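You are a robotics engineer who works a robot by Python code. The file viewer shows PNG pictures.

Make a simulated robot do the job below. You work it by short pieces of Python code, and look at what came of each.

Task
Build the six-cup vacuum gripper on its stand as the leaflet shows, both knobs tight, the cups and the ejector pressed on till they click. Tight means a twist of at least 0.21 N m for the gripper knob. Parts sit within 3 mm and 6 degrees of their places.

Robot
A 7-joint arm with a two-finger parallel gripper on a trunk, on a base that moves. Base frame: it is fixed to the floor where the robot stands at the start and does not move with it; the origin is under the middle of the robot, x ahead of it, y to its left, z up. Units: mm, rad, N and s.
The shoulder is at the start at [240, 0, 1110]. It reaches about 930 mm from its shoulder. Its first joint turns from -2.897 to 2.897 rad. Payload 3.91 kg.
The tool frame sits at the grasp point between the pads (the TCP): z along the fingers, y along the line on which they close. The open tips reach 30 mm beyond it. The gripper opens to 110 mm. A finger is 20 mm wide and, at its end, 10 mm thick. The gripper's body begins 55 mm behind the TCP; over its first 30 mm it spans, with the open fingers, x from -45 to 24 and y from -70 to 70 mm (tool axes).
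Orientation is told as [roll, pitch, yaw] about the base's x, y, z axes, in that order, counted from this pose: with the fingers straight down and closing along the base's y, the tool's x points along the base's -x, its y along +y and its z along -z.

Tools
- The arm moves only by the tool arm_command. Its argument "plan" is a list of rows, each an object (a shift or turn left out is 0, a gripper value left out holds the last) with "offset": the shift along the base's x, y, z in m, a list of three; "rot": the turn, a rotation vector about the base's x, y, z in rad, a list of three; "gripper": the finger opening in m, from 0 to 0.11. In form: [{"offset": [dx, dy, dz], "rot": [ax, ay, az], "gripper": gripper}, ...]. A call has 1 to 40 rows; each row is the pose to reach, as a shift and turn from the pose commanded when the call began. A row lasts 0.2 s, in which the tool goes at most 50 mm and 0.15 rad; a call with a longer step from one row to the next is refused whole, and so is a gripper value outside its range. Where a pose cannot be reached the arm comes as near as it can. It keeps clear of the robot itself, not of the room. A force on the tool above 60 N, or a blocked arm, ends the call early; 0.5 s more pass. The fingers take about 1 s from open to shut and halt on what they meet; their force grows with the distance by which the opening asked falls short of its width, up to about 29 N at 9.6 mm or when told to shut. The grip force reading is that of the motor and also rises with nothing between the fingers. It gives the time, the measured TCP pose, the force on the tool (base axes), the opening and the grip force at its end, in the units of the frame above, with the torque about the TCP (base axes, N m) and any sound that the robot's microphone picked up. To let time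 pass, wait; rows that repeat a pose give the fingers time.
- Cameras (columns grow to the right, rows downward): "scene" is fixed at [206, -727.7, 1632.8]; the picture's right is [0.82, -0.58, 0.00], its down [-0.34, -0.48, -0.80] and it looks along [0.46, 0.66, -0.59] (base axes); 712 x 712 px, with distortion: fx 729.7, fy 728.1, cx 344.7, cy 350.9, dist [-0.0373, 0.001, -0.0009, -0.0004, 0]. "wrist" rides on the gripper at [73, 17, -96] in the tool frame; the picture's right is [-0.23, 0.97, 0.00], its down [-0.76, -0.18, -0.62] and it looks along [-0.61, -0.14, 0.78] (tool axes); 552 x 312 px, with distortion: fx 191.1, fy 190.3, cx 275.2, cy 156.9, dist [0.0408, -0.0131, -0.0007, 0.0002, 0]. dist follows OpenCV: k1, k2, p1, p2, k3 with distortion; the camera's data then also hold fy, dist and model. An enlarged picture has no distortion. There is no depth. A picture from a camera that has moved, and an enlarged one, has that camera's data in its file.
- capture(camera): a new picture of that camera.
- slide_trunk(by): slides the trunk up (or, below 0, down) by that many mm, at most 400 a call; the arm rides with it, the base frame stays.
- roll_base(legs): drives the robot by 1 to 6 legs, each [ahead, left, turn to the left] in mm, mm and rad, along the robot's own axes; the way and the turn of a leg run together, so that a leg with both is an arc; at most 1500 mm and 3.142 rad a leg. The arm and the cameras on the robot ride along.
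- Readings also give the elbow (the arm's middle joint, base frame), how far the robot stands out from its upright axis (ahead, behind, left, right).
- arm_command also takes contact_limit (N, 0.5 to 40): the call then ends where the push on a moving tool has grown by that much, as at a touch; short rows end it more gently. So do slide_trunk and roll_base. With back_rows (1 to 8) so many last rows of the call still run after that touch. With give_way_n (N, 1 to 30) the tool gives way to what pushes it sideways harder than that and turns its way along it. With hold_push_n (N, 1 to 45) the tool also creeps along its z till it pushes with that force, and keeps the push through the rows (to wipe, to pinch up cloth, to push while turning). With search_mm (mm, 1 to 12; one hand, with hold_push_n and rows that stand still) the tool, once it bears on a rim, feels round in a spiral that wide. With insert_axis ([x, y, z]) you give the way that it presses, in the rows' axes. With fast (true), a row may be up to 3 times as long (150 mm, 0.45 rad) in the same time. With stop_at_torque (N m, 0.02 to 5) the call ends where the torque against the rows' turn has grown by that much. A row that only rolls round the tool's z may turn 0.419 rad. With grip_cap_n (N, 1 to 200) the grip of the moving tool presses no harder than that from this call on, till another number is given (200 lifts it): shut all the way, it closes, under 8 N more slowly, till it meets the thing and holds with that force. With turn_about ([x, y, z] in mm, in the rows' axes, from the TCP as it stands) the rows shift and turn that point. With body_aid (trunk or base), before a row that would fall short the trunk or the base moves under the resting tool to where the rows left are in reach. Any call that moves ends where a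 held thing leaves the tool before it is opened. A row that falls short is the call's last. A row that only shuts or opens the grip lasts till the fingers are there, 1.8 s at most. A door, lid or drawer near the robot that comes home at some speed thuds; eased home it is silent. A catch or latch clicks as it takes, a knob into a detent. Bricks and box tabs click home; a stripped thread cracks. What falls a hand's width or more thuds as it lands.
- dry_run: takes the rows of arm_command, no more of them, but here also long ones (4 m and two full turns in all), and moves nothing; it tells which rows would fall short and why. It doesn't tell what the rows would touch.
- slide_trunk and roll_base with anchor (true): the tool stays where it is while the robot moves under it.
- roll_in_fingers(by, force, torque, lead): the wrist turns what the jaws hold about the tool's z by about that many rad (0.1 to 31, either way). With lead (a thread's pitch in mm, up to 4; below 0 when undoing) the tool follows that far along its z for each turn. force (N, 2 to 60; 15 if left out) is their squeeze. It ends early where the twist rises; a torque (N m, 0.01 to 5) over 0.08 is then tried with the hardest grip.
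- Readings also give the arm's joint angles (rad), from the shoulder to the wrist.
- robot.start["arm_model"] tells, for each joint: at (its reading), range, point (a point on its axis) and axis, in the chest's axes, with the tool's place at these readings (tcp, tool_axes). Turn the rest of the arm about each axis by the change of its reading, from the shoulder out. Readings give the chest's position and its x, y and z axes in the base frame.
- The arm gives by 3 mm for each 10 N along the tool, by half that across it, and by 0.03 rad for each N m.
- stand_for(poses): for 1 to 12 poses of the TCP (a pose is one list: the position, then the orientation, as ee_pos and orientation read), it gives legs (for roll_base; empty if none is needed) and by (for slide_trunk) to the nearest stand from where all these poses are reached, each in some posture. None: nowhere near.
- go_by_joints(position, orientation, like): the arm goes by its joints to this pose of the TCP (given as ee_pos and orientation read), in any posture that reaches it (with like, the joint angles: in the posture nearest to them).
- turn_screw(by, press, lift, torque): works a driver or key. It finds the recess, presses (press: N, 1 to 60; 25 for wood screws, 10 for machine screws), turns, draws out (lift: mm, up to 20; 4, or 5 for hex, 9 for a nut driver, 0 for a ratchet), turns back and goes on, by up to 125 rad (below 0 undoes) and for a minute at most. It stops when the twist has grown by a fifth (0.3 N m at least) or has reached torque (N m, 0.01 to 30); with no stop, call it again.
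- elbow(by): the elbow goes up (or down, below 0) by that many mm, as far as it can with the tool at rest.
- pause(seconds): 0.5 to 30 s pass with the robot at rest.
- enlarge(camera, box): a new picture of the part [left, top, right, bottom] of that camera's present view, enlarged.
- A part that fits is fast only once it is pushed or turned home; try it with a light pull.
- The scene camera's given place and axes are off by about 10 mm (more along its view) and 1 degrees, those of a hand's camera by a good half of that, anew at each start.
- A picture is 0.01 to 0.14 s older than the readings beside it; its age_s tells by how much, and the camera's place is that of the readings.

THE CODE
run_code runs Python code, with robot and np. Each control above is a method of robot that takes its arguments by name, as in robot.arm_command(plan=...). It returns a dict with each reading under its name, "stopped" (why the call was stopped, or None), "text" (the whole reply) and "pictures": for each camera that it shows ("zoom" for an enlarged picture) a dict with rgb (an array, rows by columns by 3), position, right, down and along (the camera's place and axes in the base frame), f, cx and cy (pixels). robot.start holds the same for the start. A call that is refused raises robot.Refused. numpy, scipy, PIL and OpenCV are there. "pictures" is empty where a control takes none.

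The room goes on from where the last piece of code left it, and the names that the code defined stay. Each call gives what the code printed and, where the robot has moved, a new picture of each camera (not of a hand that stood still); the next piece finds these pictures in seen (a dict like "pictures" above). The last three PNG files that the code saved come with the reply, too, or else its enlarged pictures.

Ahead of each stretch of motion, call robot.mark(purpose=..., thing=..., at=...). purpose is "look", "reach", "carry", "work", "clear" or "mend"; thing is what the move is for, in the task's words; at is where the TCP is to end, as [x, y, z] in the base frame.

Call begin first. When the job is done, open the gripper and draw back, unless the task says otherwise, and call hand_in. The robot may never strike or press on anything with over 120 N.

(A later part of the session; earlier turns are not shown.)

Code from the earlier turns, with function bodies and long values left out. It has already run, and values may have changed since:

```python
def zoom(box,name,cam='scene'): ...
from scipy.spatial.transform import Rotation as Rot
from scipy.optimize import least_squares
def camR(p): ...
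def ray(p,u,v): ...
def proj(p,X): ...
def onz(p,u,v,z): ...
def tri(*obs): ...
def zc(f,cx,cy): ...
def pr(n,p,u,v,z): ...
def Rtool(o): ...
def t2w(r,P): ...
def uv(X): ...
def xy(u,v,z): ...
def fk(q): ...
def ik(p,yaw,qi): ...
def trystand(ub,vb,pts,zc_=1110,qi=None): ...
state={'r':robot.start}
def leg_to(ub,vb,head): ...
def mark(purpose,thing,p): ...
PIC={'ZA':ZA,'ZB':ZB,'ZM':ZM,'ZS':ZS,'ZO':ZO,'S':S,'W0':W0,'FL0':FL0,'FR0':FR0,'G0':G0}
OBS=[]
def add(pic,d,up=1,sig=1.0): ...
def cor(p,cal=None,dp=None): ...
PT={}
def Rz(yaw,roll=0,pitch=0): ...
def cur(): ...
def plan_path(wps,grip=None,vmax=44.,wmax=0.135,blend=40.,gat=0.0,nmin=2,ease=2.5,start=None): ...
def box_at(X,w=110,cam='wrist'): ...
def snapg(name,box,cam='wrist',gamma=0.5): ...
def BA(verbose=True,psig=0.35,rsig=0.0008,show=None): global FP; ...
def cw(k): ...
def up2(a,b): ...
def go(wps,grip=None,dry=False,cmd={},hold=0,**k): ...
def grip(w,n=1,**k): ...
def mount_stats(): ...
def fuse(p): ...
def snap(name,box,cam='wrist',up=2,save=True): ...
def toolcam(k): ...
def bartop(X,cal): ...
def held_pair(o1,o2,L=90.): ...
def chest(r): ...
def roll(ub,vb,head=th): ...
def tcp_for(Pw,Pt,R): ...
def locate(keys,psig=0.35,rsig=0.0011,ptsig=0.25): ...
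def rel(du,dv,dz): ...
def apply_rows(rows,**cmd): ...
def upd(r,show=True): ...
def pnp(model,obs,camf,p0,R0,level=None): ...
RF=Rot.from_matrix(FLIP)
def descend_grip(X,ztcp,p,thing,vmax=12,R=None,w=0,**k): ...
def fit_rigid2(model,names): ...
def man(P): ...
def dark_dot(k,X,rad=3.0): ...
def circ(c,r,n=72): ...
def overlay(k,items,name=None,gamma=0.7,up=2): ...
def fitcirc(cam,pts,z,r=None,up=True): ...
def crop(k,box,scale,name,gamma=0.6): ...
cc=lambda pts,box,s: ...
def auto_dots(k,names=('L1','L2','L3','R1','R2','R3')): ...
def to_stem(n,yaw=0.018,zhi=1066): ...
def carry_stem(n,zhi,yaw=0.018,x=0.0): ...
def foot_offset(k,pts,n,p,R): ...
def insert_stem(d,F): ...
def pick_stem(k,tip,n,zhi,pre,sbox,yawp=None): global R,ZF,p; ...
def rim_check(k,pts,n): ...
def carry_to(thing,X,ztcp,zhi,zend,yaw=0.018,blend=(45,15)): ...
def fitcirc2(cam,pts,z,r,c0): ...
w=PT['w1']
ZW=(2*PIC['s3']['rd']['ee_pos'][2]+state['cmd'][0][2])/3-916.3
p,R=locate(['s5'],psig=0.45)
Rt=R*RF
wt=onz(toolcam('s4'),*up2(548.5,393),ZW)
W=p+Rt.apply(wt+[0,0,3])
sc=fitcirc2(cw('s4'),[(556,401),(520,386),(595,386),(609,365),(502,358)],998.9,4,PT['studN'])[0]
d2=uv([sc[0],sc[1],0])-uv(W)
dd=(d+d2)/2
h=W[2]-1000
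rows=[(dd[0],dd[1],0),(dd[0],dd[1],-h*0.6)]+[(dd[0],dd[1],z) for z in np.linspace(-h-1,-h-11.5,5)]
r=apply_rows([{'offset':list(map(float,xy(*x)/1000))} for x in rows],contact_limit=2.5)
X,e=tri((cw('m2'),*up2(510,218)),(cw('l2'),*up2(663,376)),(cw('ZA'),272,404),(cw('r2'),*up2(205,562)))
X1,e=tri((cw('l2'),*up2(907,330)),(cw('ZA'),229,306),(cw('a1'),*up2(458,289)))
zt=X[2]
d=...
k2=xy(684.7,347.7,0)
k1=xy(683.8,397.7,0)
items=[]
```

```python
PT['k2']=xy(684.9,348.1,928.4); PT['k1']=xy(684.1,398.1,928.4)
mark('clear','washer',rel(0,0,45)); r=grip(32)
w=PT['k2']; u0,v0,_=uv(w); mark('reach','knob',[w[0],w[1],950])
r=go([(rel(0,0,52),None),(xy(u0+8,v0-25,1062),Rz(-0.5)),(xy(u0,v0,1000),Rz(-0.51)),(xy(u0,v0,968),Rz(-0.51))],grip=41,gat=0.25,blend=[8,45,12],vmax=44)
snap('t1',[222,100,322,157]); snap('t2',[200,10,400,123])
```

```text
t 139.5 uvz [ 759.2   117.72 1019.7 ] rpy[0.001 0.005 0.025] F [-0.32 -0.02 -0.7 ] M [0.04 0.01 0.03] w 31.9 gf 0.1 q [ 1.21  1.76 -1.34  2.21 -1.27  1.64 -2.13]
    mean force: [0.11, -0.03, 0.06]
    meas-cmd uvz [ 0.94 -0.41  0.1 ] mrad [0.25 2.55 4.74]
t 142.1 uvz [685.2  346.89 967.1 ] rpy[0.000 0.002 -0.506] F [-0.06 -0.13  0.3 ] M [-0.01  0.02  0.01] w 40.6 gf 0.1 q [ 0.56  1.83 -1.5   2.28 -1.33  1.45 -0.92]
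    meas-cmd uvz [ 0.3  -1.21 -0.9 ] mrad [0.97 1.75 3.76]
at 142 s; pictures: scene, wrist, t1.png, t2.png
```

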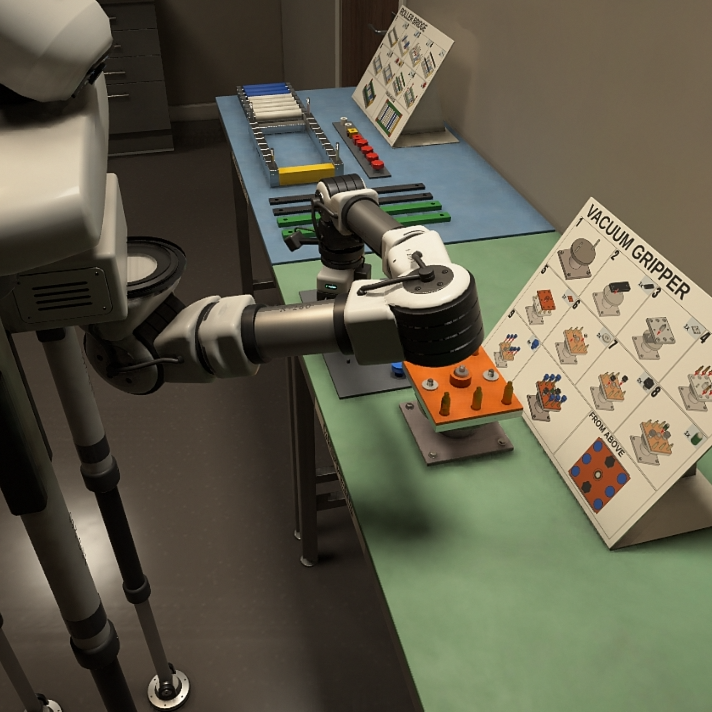

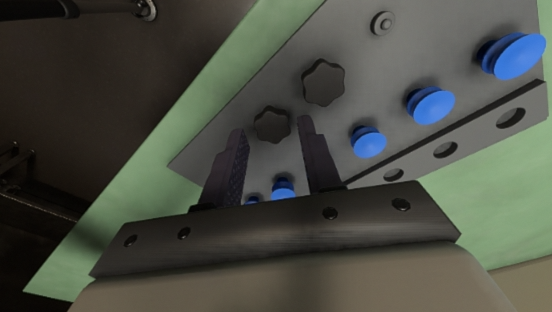

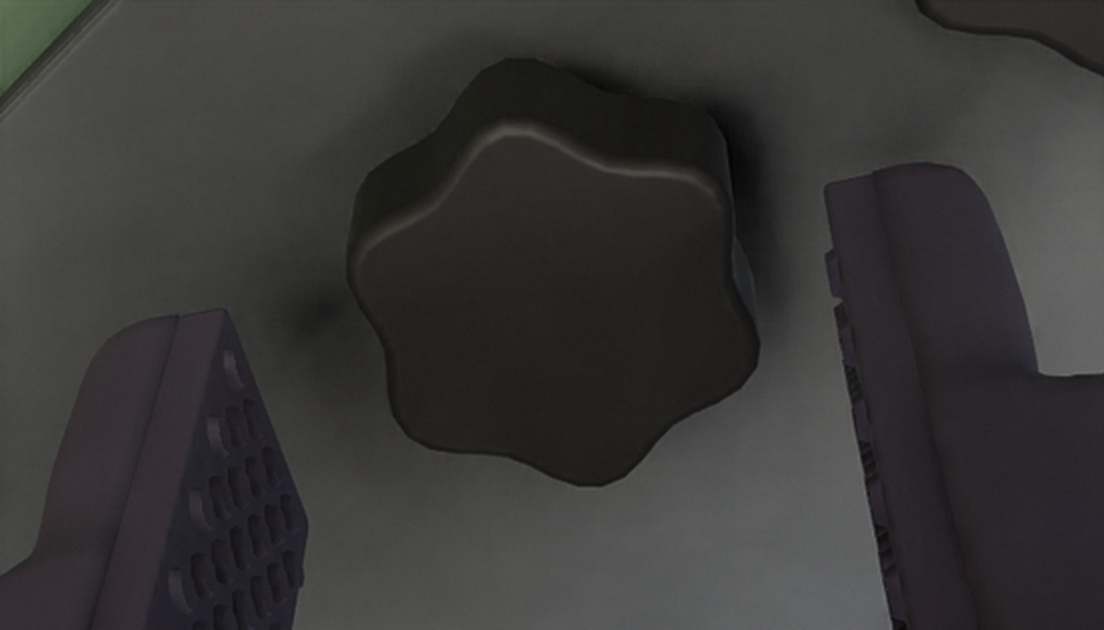

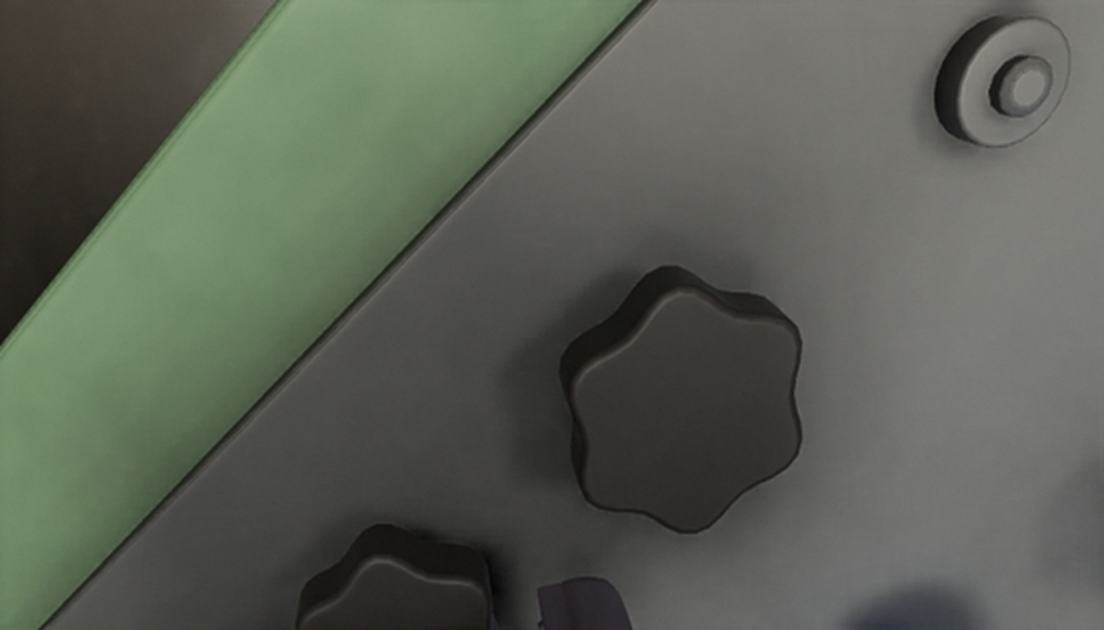

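```python
def fitstar(cam,pts,z,c0,world=True):
    P=np.array([onz(cam,*up2(*q),z) for q in pts])
    if world: P=np.array([uv(x) for x in P])
    P=P[:,:2]; best=None
    for t0 in (0,0.35,0.7):
        def f(x):
            d=P-x[:2]; return np.r_[np.hypot(*d.T)-(x[3]+x[4]*np.cos(6*(np.arctan2(d[:,1],d[:,0])-x[2]))),(x[3]-14.7)*0.3,(x[4]-1.3)*0.5]
        s=least_squares(f,np.r_[P.mean(0),t0,14.7,1.3])
        if best is None or s.cost<best.cost: best=s
    x=best.x; x[2]=x[2]%(np.pi/3); print('star',x[:2],'lobe deg %.1f'%np.degrees(x[2]),x[3:],'max res %.2f'%np.abs(best.fun).max()); return x
p=PIC['t1']['rd']['ee_pos']
x=fitstar(cw('t1'),[(514,121),(560,137),(606,162),(700,172),(725,200),(732,270),(759,345),(742,388),(672,426),(630,472),(595,486),(510,455),(440,450),(398,415),(388,360),(349,270),(375,225),(437,193),(475,142)],927.6,None)
x1=fitstar(cw('t2'),[(686,285),(730,308),(790,318),(802,345),(794,390),(801,440),(745,490),(690,533),(640,513),(592,503),(584,440),(572,390),(630,332)],927.6,None)
yawk=x[2]-np.pi/3
r=descend_grip(xy(x[0],x[1],928),950.2,p,'knob',vmax=8,R=Rz(yawk))
snap('t3',[222,100,322,157]); ZK=(2*PIC['t3']['rd']['ee_pos'][2]+state['cmd'][0][2])/3-928.4; print('knob top in tool',ZK)
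```

```text
star [685.92 347.2 ] lobe deg 31.0 [14.62  1.31] max res 0.33
star [684.69 397.99] lobe deg 31.2 [14.72  1.27] max res 0.24
t 143.4 uvz [685.93 348.04 952.2 ] rpy[0.002 0.002 -0.506] F [ 0.26  0.42 -0.5 ] M [-0.01 -0.    0.02] w 40.6 gf 0.1 q [ 0.56  1.81 -1.54  2.29 -1.37  1.44 -0.92]
    meas-cmd uvz [0.03 0.76 0.17] mrad [2.72 0.78 0.46]
t 144.1 uvz [687.24 347.69 950.7 ] rpy[0.002 0.002 -0.506] F [ 0.26 -0.11  0.1 ] M [-0.01 -0.03  0.01] w 27.9 gf 28.7 q [ 0.56  1.81 -1.54  2.28 -1.37  1.44 -0.92]
    mean force: [-0.02, 0.04, -0.3]
    meas-cmd uvz [ 1.33  0.15 -1.39] mrad [1.77 0.51 0.3 ]
knob top in tool 22.96741279237358
at 144 s; pictures: scene, wrist, t3.png
```

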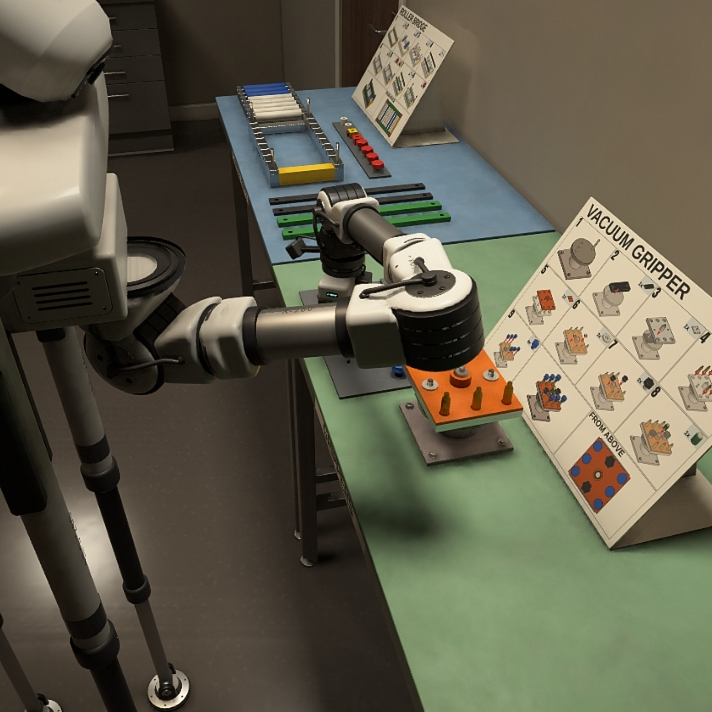

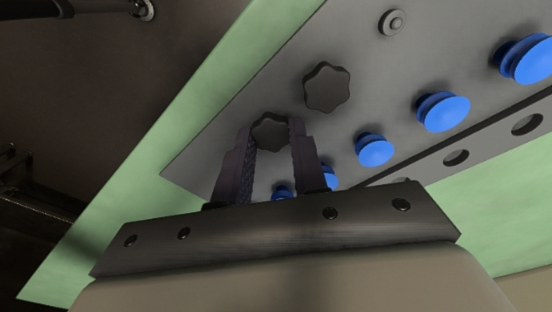

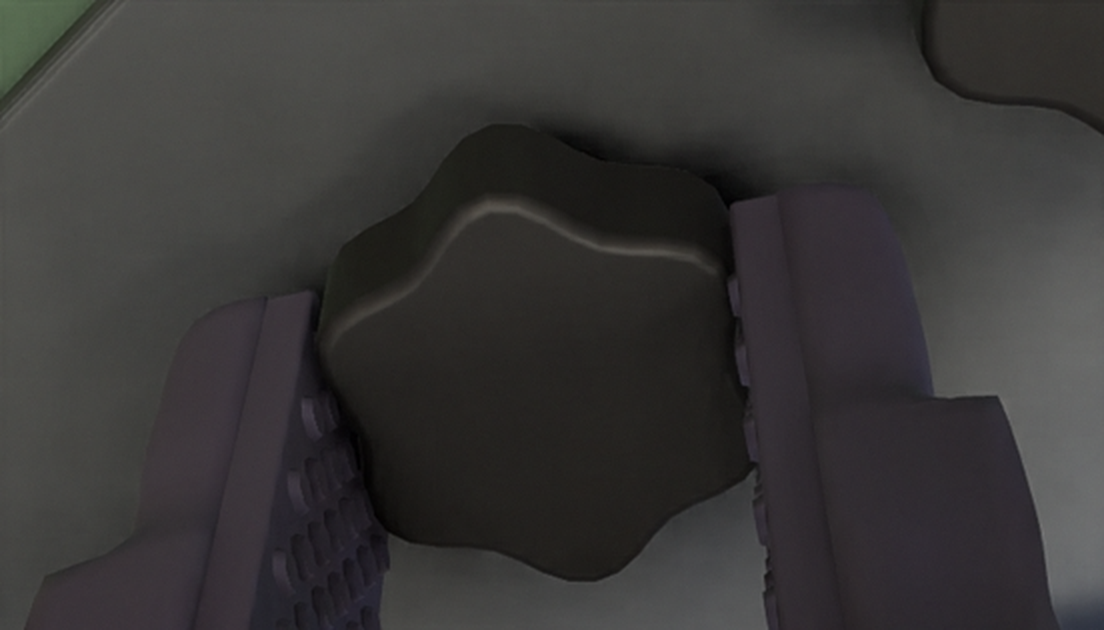

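```python
kpts=[(498,195),(548,212),(598,240),(690,248),(722,265),(742,478),(672,517),(625,565),(585,581),(540,572),(497,550),(420,545),(385,528),(362,455),(319,352),(350,305),(412,272),(450,222)]
kx=fitstar(toolcam('t3'),kpts,ZK+0.8,None,world=False)
r=carry_to('knob',PT['studF']+xy(kx[0],0,0),1000+ZK+22+3,1086,1043)
snap('t4',[222,85,322,142]); snap('t5',[130,0,400,190]); snap('t6',[445,330,535,420],'scene')
```

```text
star [ 0.61 -0.39] lobe deg 0.4 [14.68  1.34] max res 0.19
t 147.2 uvz [ 848.98  119.78 1046.2 ] rpy[-0.006 -0.002 0.019] F [-0.87 -0.23 -0.1 ] M [-0.01  0.02  0.  ] w 27.9 gf 29.0 q [ 1.02  1.75 -1.34  1.89 -1.33  1.73 -2.25]
    meas-cmd uvz [ 0.94  0.53 -1.77] mrad [-5.96 -2.11  0.75]
at 147 s; pictures: scene, wrist, t4.png, t5.png, t6.png
```

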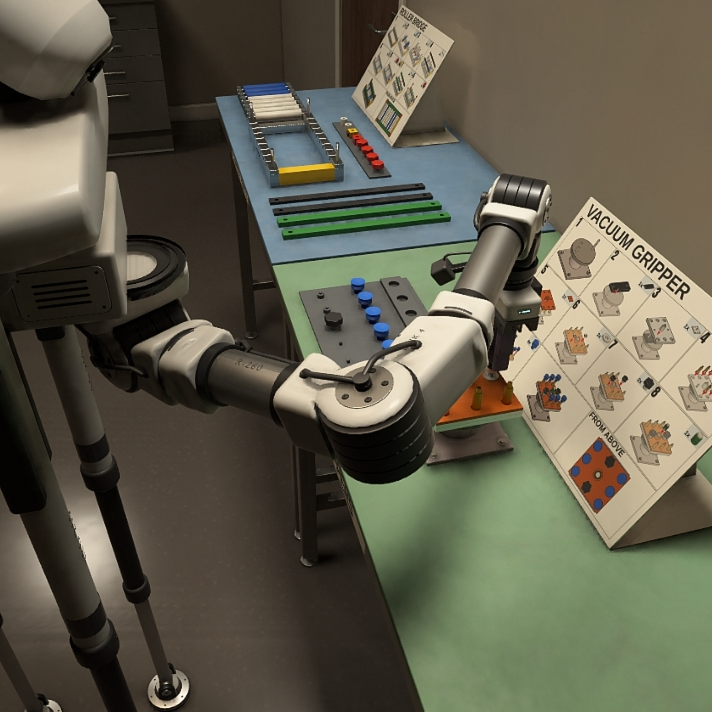

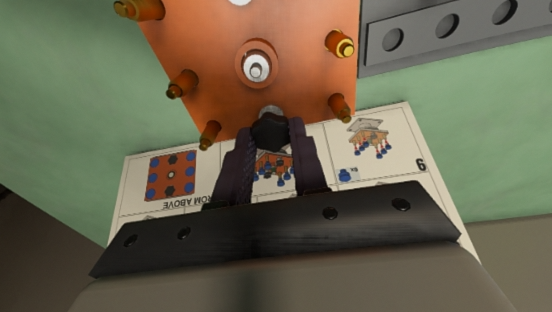

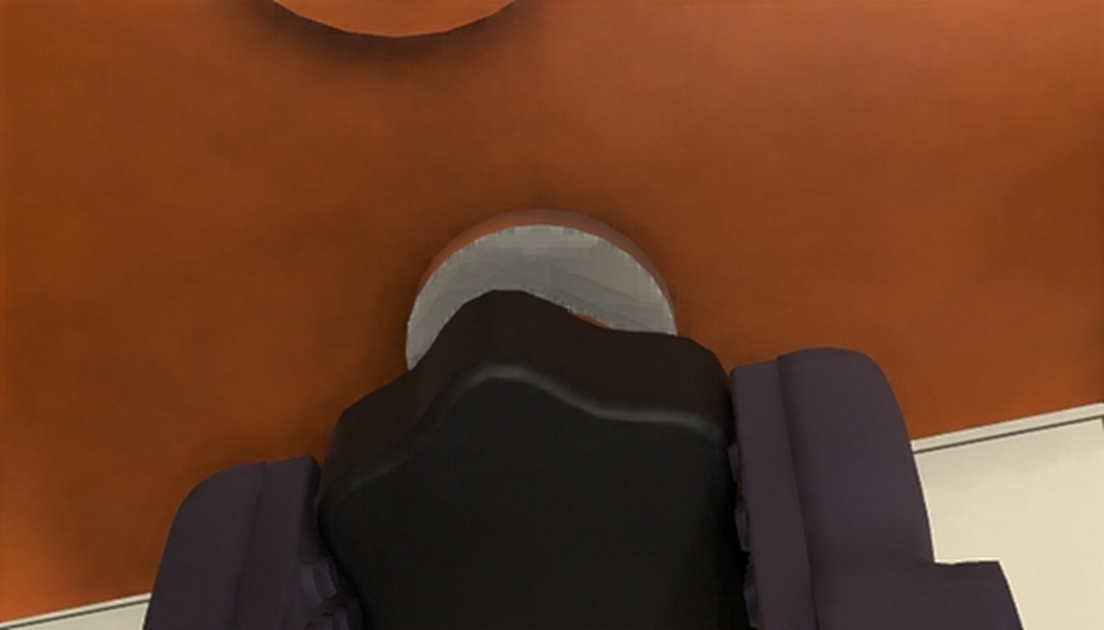

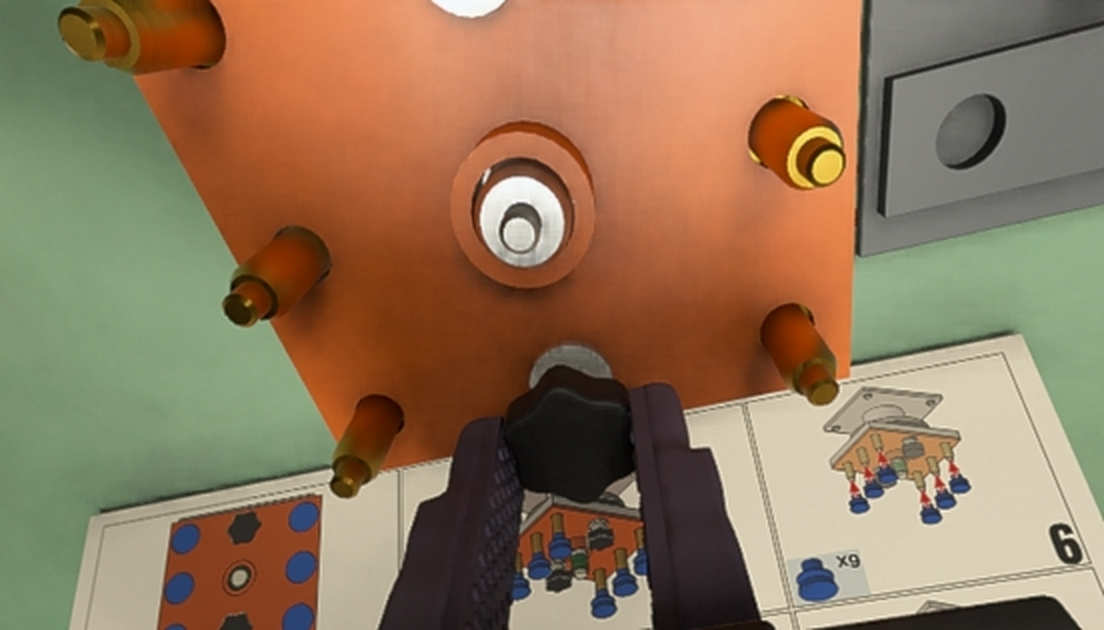

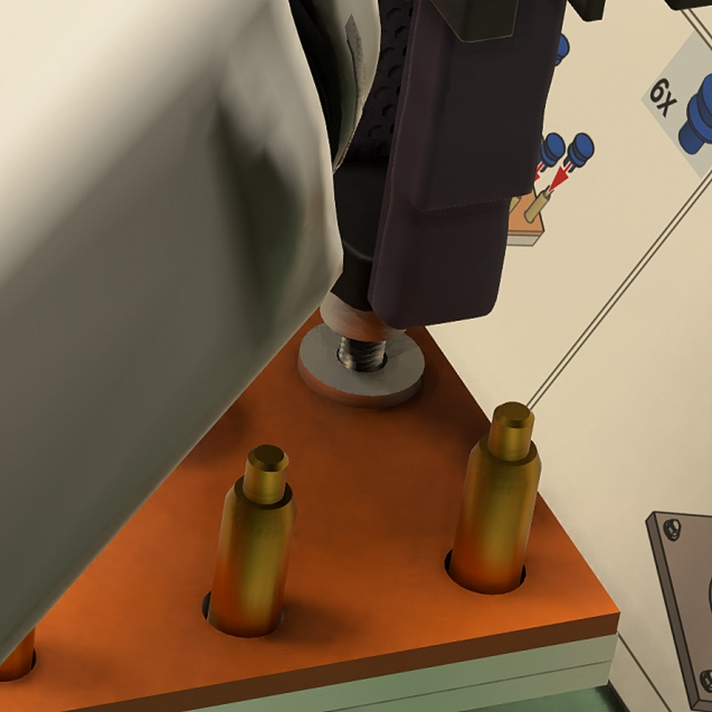

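```python
add('t5',dict(ptip=(518,234),tL2=(826,166),tL3=(823,393),tR1=(80,34),tR2=(238,309),tR3=(343,486),rk6=(970,131)),2,1.0)
p,R=locate(['t5'],psig=0.45); Rt=R*RF
ZK=22.5; kx=fitstar(toolcam('t3'),kpts,ZK+0.6,None,world=False)
K=p+Rt.apply([kx[0],0,ZK+22]); d=uv(PT['studF'])-uv(K); print('need',d)
print('washer',uv([*fitcirc2(cw('t4'),[(541,225),(460,250),(620,252),(407,340),(676,330)],992,11,PT['studF'])[0],0])-uv(PT['studF']))
overlay('t6',[('w',circ(K,8,36),'lime'),('w',circ(PT['studF']-[0,0,7.8],4,24),'red')])
```

```text
located [ 848.72  119.96 1046.43] mrad [-4.84 -1.67 18.75] d [ 0.   -0.51  0.39] cost 2.2
star [ 1.03 -0.28] lobe deg 0.4 [14.6   1.33] max res 0.18
need [-0.34 -0.48 -2.18]
washer [   0.15   -0.3  -999.75]
at 147 s; pictures: t6_o.png
```

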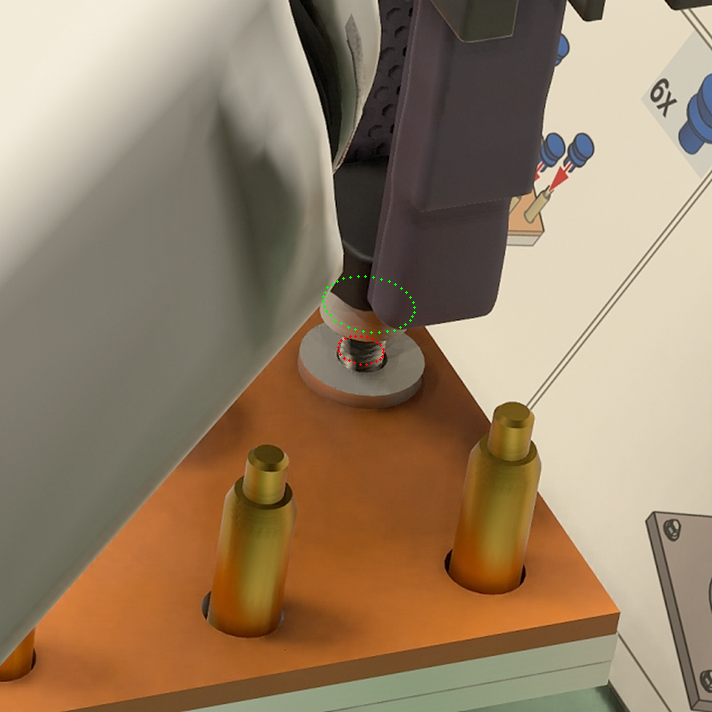

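```python
Rn=Rot.from_rotvec([0.003,0.001,0])*state['cmd'][1]; rv=[float(a) for a in (Rn*state['cmd'][1].inv()).as_rotvec()]
rows=[(-0.3,-0.45,0)]+[(-0.3,-0.45,z) for z in (-1.5,-3,-4.5,-6,-7.5,-9)]
r=apply_rows([{'offset':list(map(float,xy(*x)/1000)),'rot':rv} for x in rows],contact_limit=4)
snap('t7',[130,0,400,190]); snap('t8',[445,330,535,420],'scene')
print('knob bottom',PIC['t7']['rd']['ee_pos'][2]-ZK-22)
```

```text
t 149.0 uvz [ 849.19  119.53 1042.  ] rpy[0.005 -0.004 0.019] F [0.94 0.9  0.4 ] M [0.03 0.   0.03] w 27.9 gf 29.2 q [ 1.02  1.74 -1.34  1.89 -1.33  1.72 -2.25]
    stopped in row 7: the force on the tool changed by as much as was asked; the commanded pose now lies on the row's line, as far along as the tool got
    cmd on line; meas-cmd [1.11 0.55 0.  ]
knob bottom 997.3529985854962
at 149 s; pictures: scene, wrist, t7.png, t8.png
```

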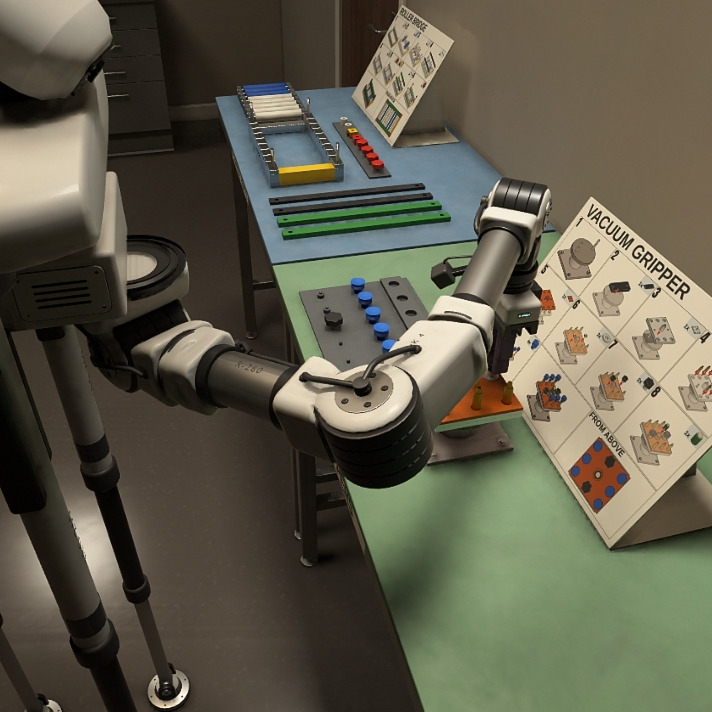

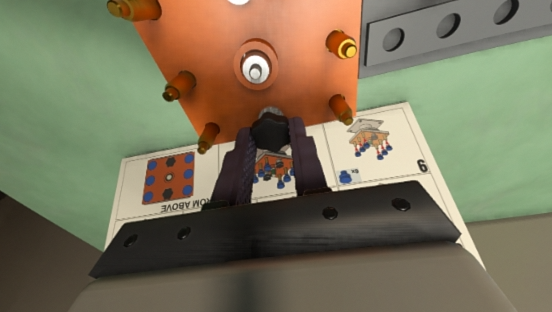

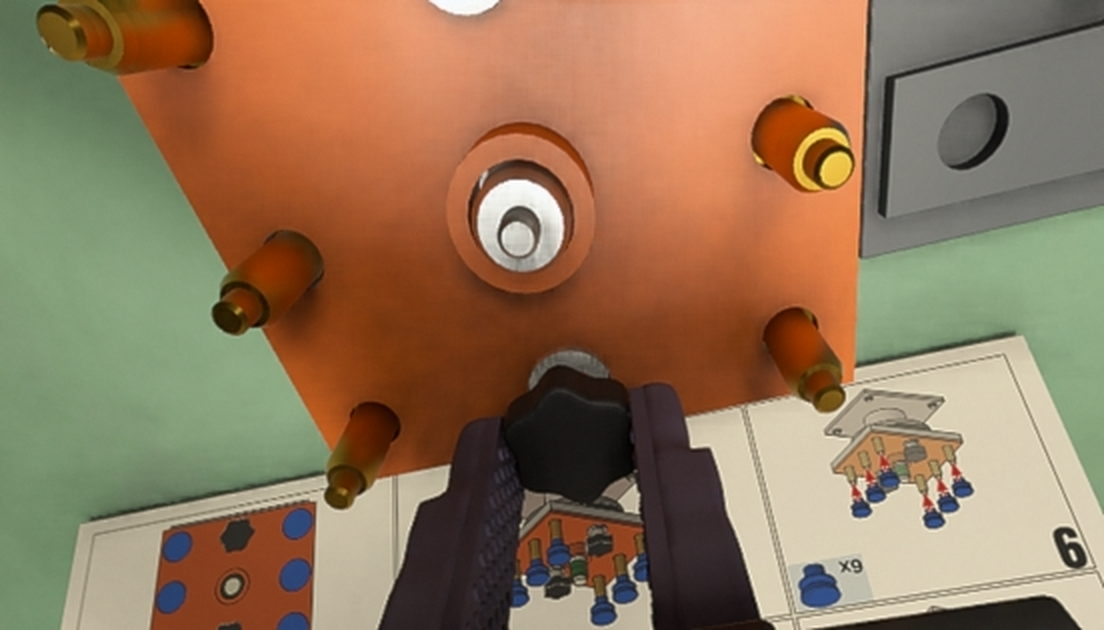

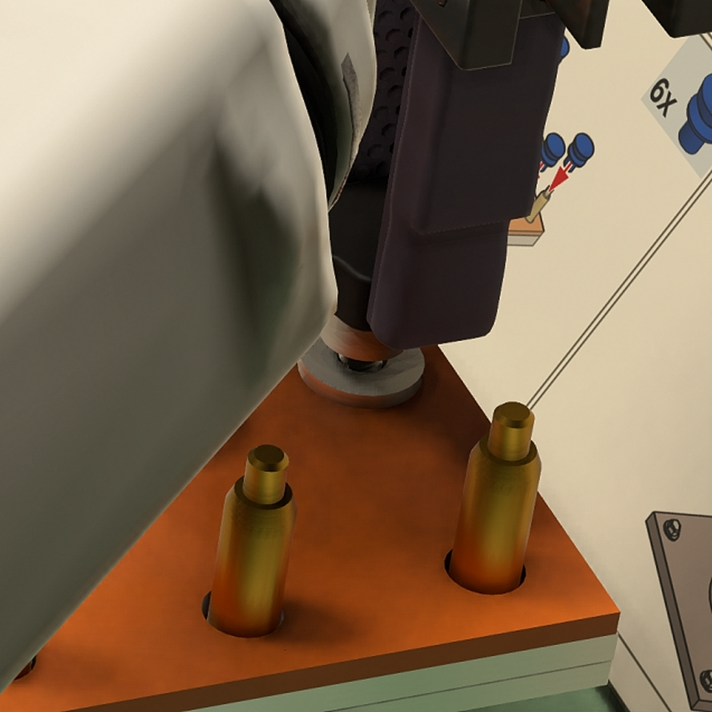

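```python
def twist_rows(total,step=0.38,dz_per_rad=0.):
    n=int(np.ceil(abs(total)/step))+1; w=np.ones(n); w[0]=w[-1]=0.5; a=np.cumsum(w)/w.sum()*total
    return [({'rot':[0,0,float(-x)],'offset':[0,0,float(dz_per_rad*x/1000)]} if dz_per_rad else {'rot':[0,0,float(-x)]}) for x in a]
rows=twist_rows(4.9)
print(robot.dry_run(plan=rows)['text'])
mark('work','knob',state['cmd'][0]-[0,0,5])
ta=[float(a) for a in (state['cmd'][1]*RF).apply([1.0,0,0])]
try:
    r=apply_rows(rows,hold_push_n=5,stop_at_torque=0.12,turn_about=ta)
except robot.Refused as e:
    print('refused',e)
snap('t9',[130,0,400,190]); snap('t10',[445,330,535,420],'scene')
print('knob bottom',PIC['t9']['rd']['ee_pos'][2]-ZK-22)
```

```text
every row is in reach
t 152.4 uvz [ 848.56  120.04 1042.3 ] rpy[0.003 0.001 1.404] F [1.61 3.31 3.9 ] M [0.01 0.   0.03] w 27.9 gf 28.9 q [ 1.05  2.18 -1.66  1.89 -1.    1.32  2.48]
    (cmd reset to measured)
knob bottom 997.0662900748378
at 152 s; pictures: scene, wrist, t9.png, t10.png
```

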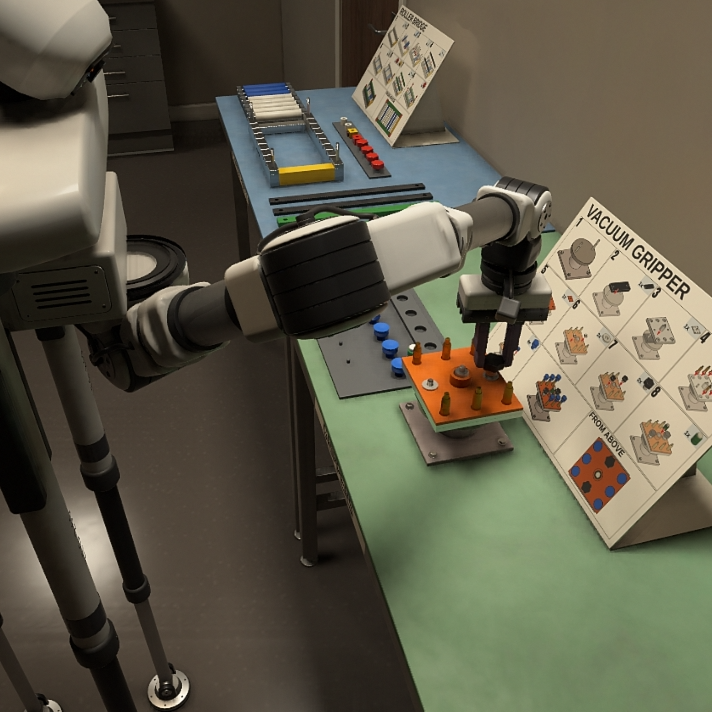

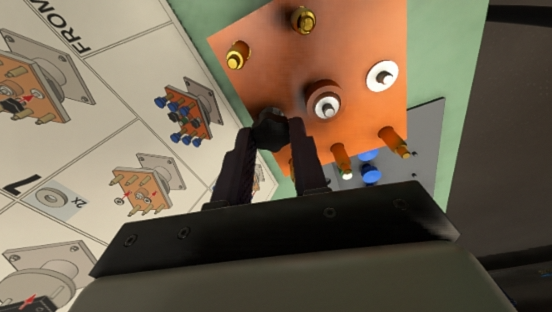

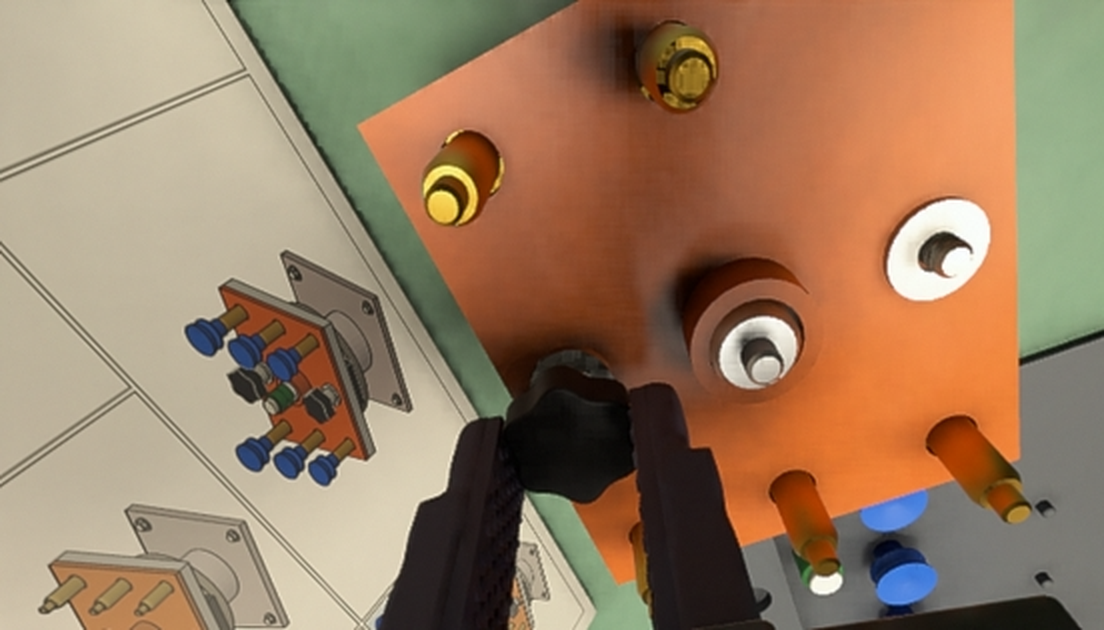

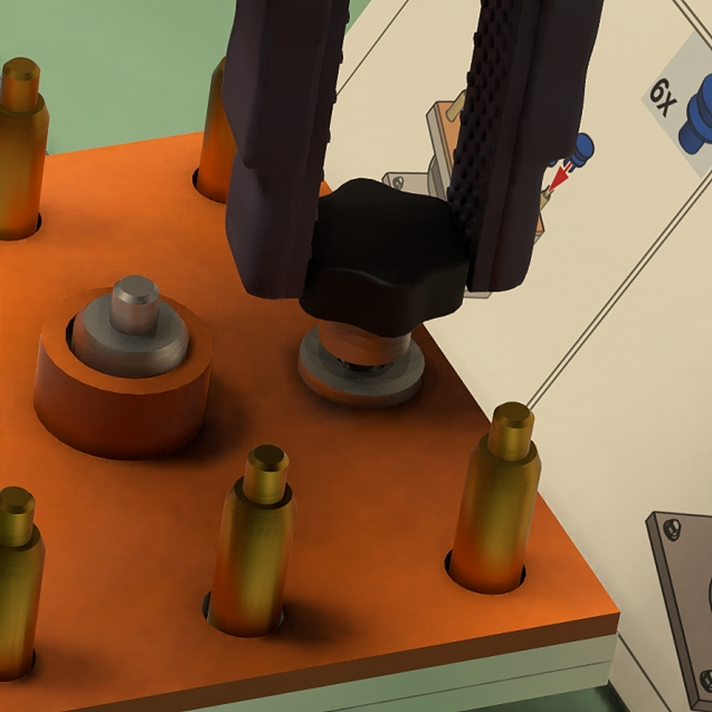

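```python
mark('work','knob',np.array(state['r']['ee_pos'])-[0,0,4])
r=upd(robot.roll_in_fingers(by=26,force=20,torque=0.3,lead=1.25)); state['cmd']=cur()
print(r['text'])
snap('u1',[130,0,400,190]); snap('u2',[445,330,535,420],'scene')
```

```text
t 212.1 uvz [ 848.09  119.86 1038.8 ] rpy[-0.003 -0.013 1.224] F [-0.59  0.41  0.2 ] M [-0.02 -0.01 -0.01] w 44.5 gf 0.1 q [ 1.06  2.15 -1.63  1.91 -1.03  1.33  2.68]
    mean force: [0.37, -0.01, -0.3] | fingers rolled: 15.882 | strokes: 6
time_s: 212.1
ee_pos: [833.7, -196.4, 1038.8]
orientation: [-0.003, -0.013, 0.852]
force: [-0.4, 0.6, 0.2]
mean force: [0.37, -0.01, -0.3]
moment: [-0.02, 0.0, -0.01]
grip_width: 44.5
gripper_force: 0.1
joint angles: [1.065, 2.145, -1.634, 1.906, -1.035, 1.328, 2.679]
elbow: [490.0, -304.9, 1309.0]
trunk travel left (down, up): [-630.0, 52.0]
robot x, y, heading: [188.5, 81.1, -0.366]
stands out: [758.0, 340.0, 340.0, 340.0]
chest position: [322.6, 26.9, 1115.0]
chest axes: [[0.9328, -0.3605, 0.0], [0.3605, 0.9328, 0.0], [0.0, 0.0, 1.0]]
fingers rolled: 15.882
strokes: 6
at 212 s; pictures: scene, wrist, u1.png, u2.png
```

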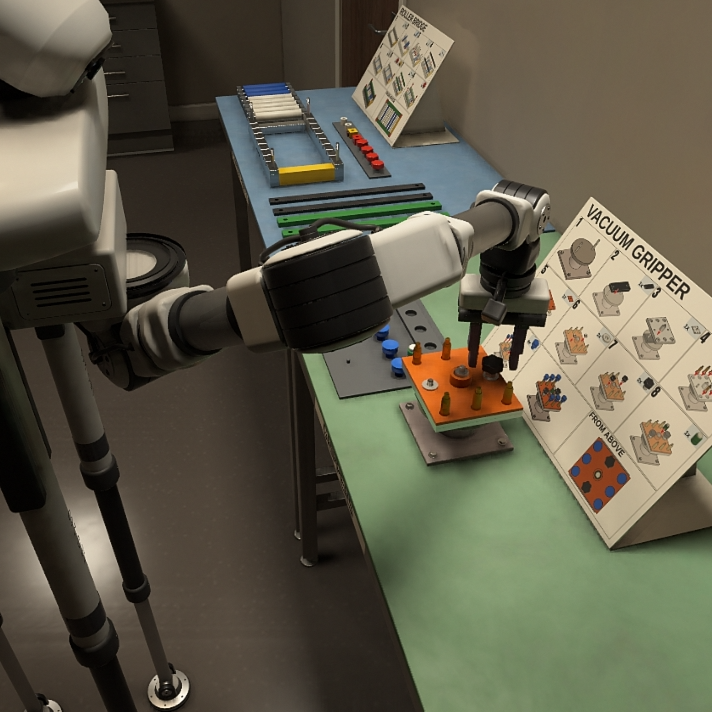

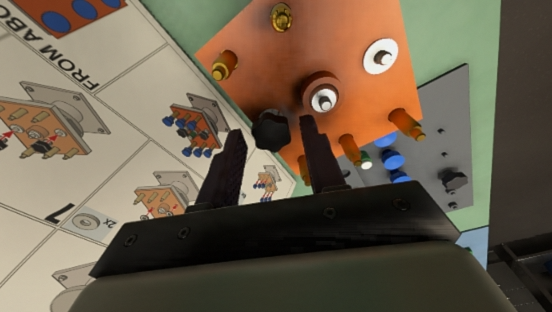

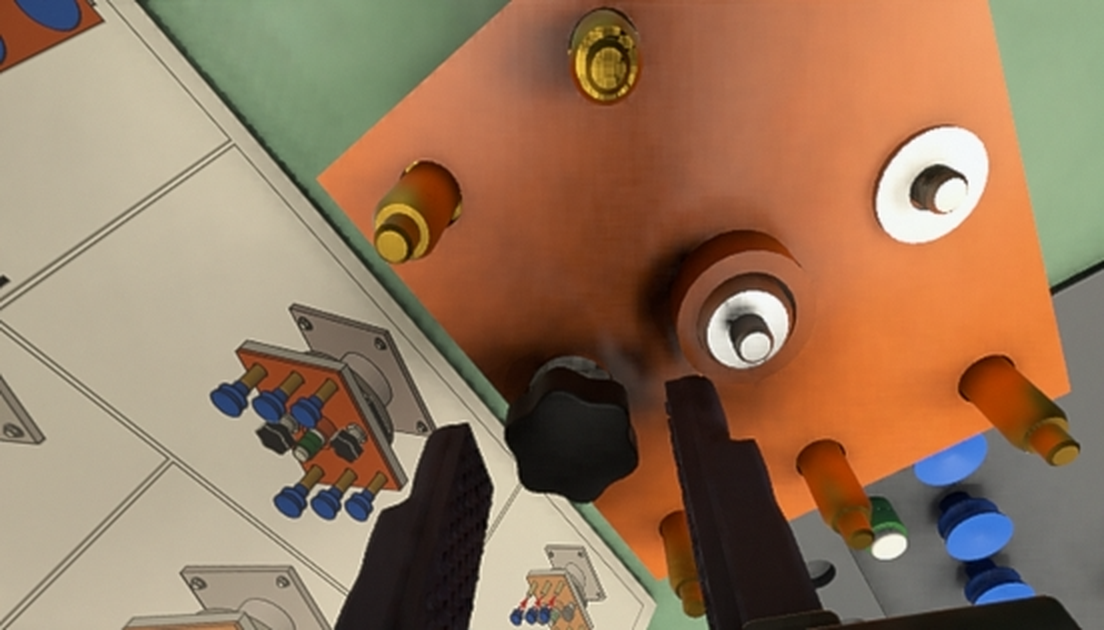

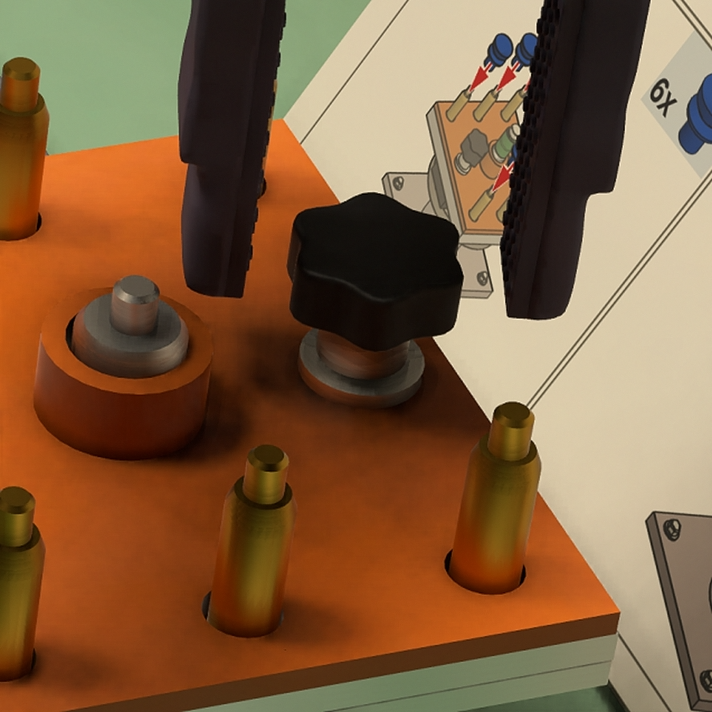

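```python
mark('work','knob',np.array(state['r']['ee_pos'])-[0,0,1])
r=upd(robot.roll_in_fingers(by=12,force=20,torque=0.3,lead=1.25)); state['cmd']=cur()
print(r['stopped'])
snap('u3',[130,0,400,190]); snap('u4',[445,330,535,420],'scene')
```

```text
t 248.8 uvz [ 848.26  119.71 1038.7 ] rpy[-0.007 0.012 -2.547] F [ 1.04  0.08 -0.5 ] M [ 0.01 -0.05 -0.01] w 44.5 gf 0.0 q [ 1.    1.62 -1.27  1.9  -1.42  1.82  0.34]
    mean force: [0.04, 0.23, 0.12] | fingers rolled: 4.52 | strokes: 4 | stopped: the twist at the wrist rose to the torque asked for
the twist at the wrist rose to the torque asked for
at 249 s; pictures: scene, wrist, u3.png, u4.png
```

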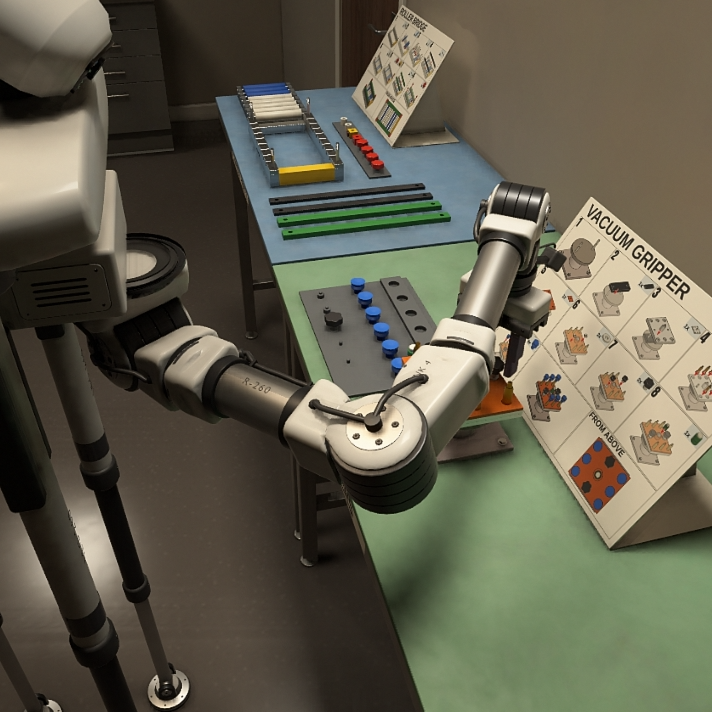

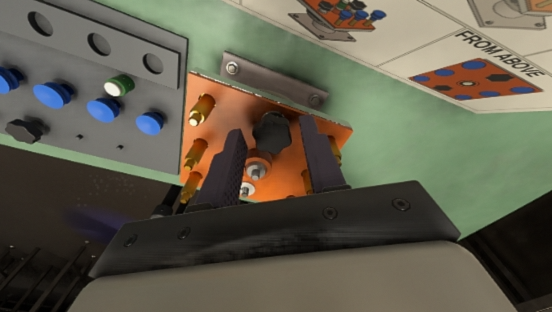

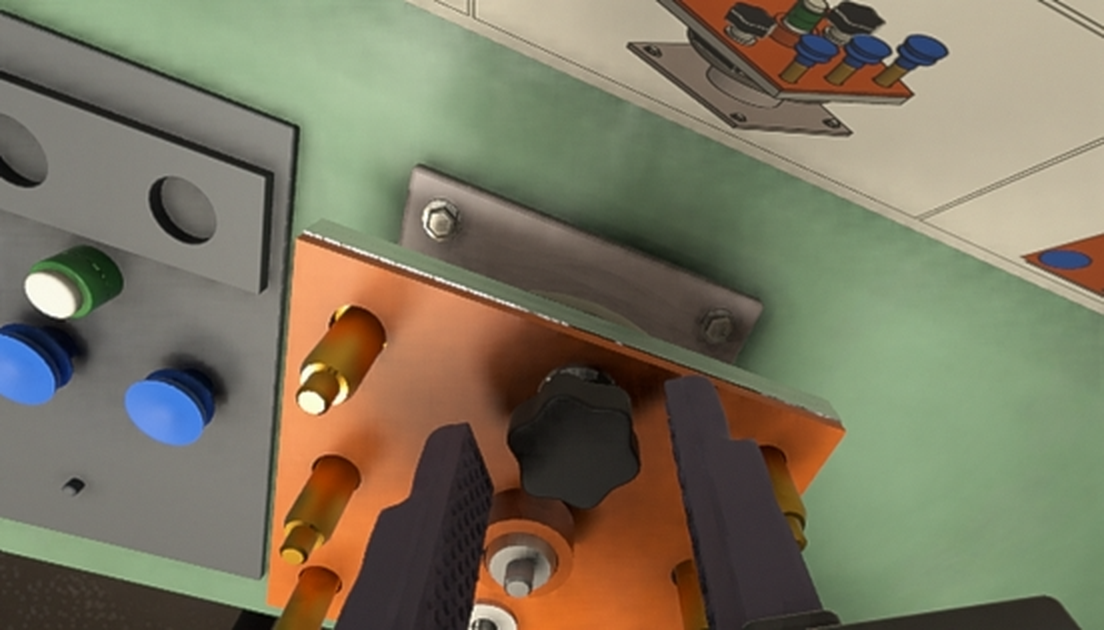

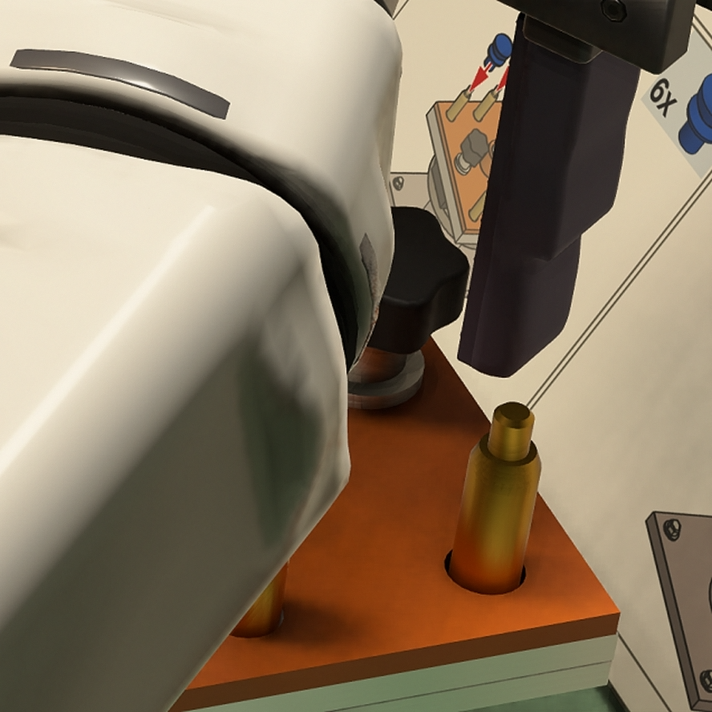

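```python
w=xy(684.3,398.0,928.4); u0,v0,_=uv(w)
mark('clear','knob',rel(0,0,34)); mark('reach','second knob',[w[0],w[1],950])
r=go([(rel(0,0,36),None),(xy(u0+8,v0-25,1066),Rz(-1.552)),(xy(u0,v0,1000),Rz(-1.552)),(xy(u0,v0,968),Rz(-1.552))],grip=41,gat=0.3,blend=[8,45,12],vmax=44)
print('elbow',uv(r['elbow']))
snap('v1',[222,100,322,157]); snap('v2',[445,330,535,420],'scene')
```

```text
t 251.9 uvz [684.8  397.19 967.2 ] rpy[-0.002 0.000 -1.553] F [-0.56 -0.22 -0.1 ] M [ 0.02 -0.02  0.04] w 41.2 gf 0.2 q [ 0.39  1.72 -1.49  2.19 -1.4   1.55  0.21]
    meas-cmd uvz [ 0.5  -0.81 -0.8 ] mrad [-0.04  2.   -1.24]
elbow [ 733.28   37.74 1173.5 ]
at 252 s; pictures: scene, wrist, v1.png, v2.png
```

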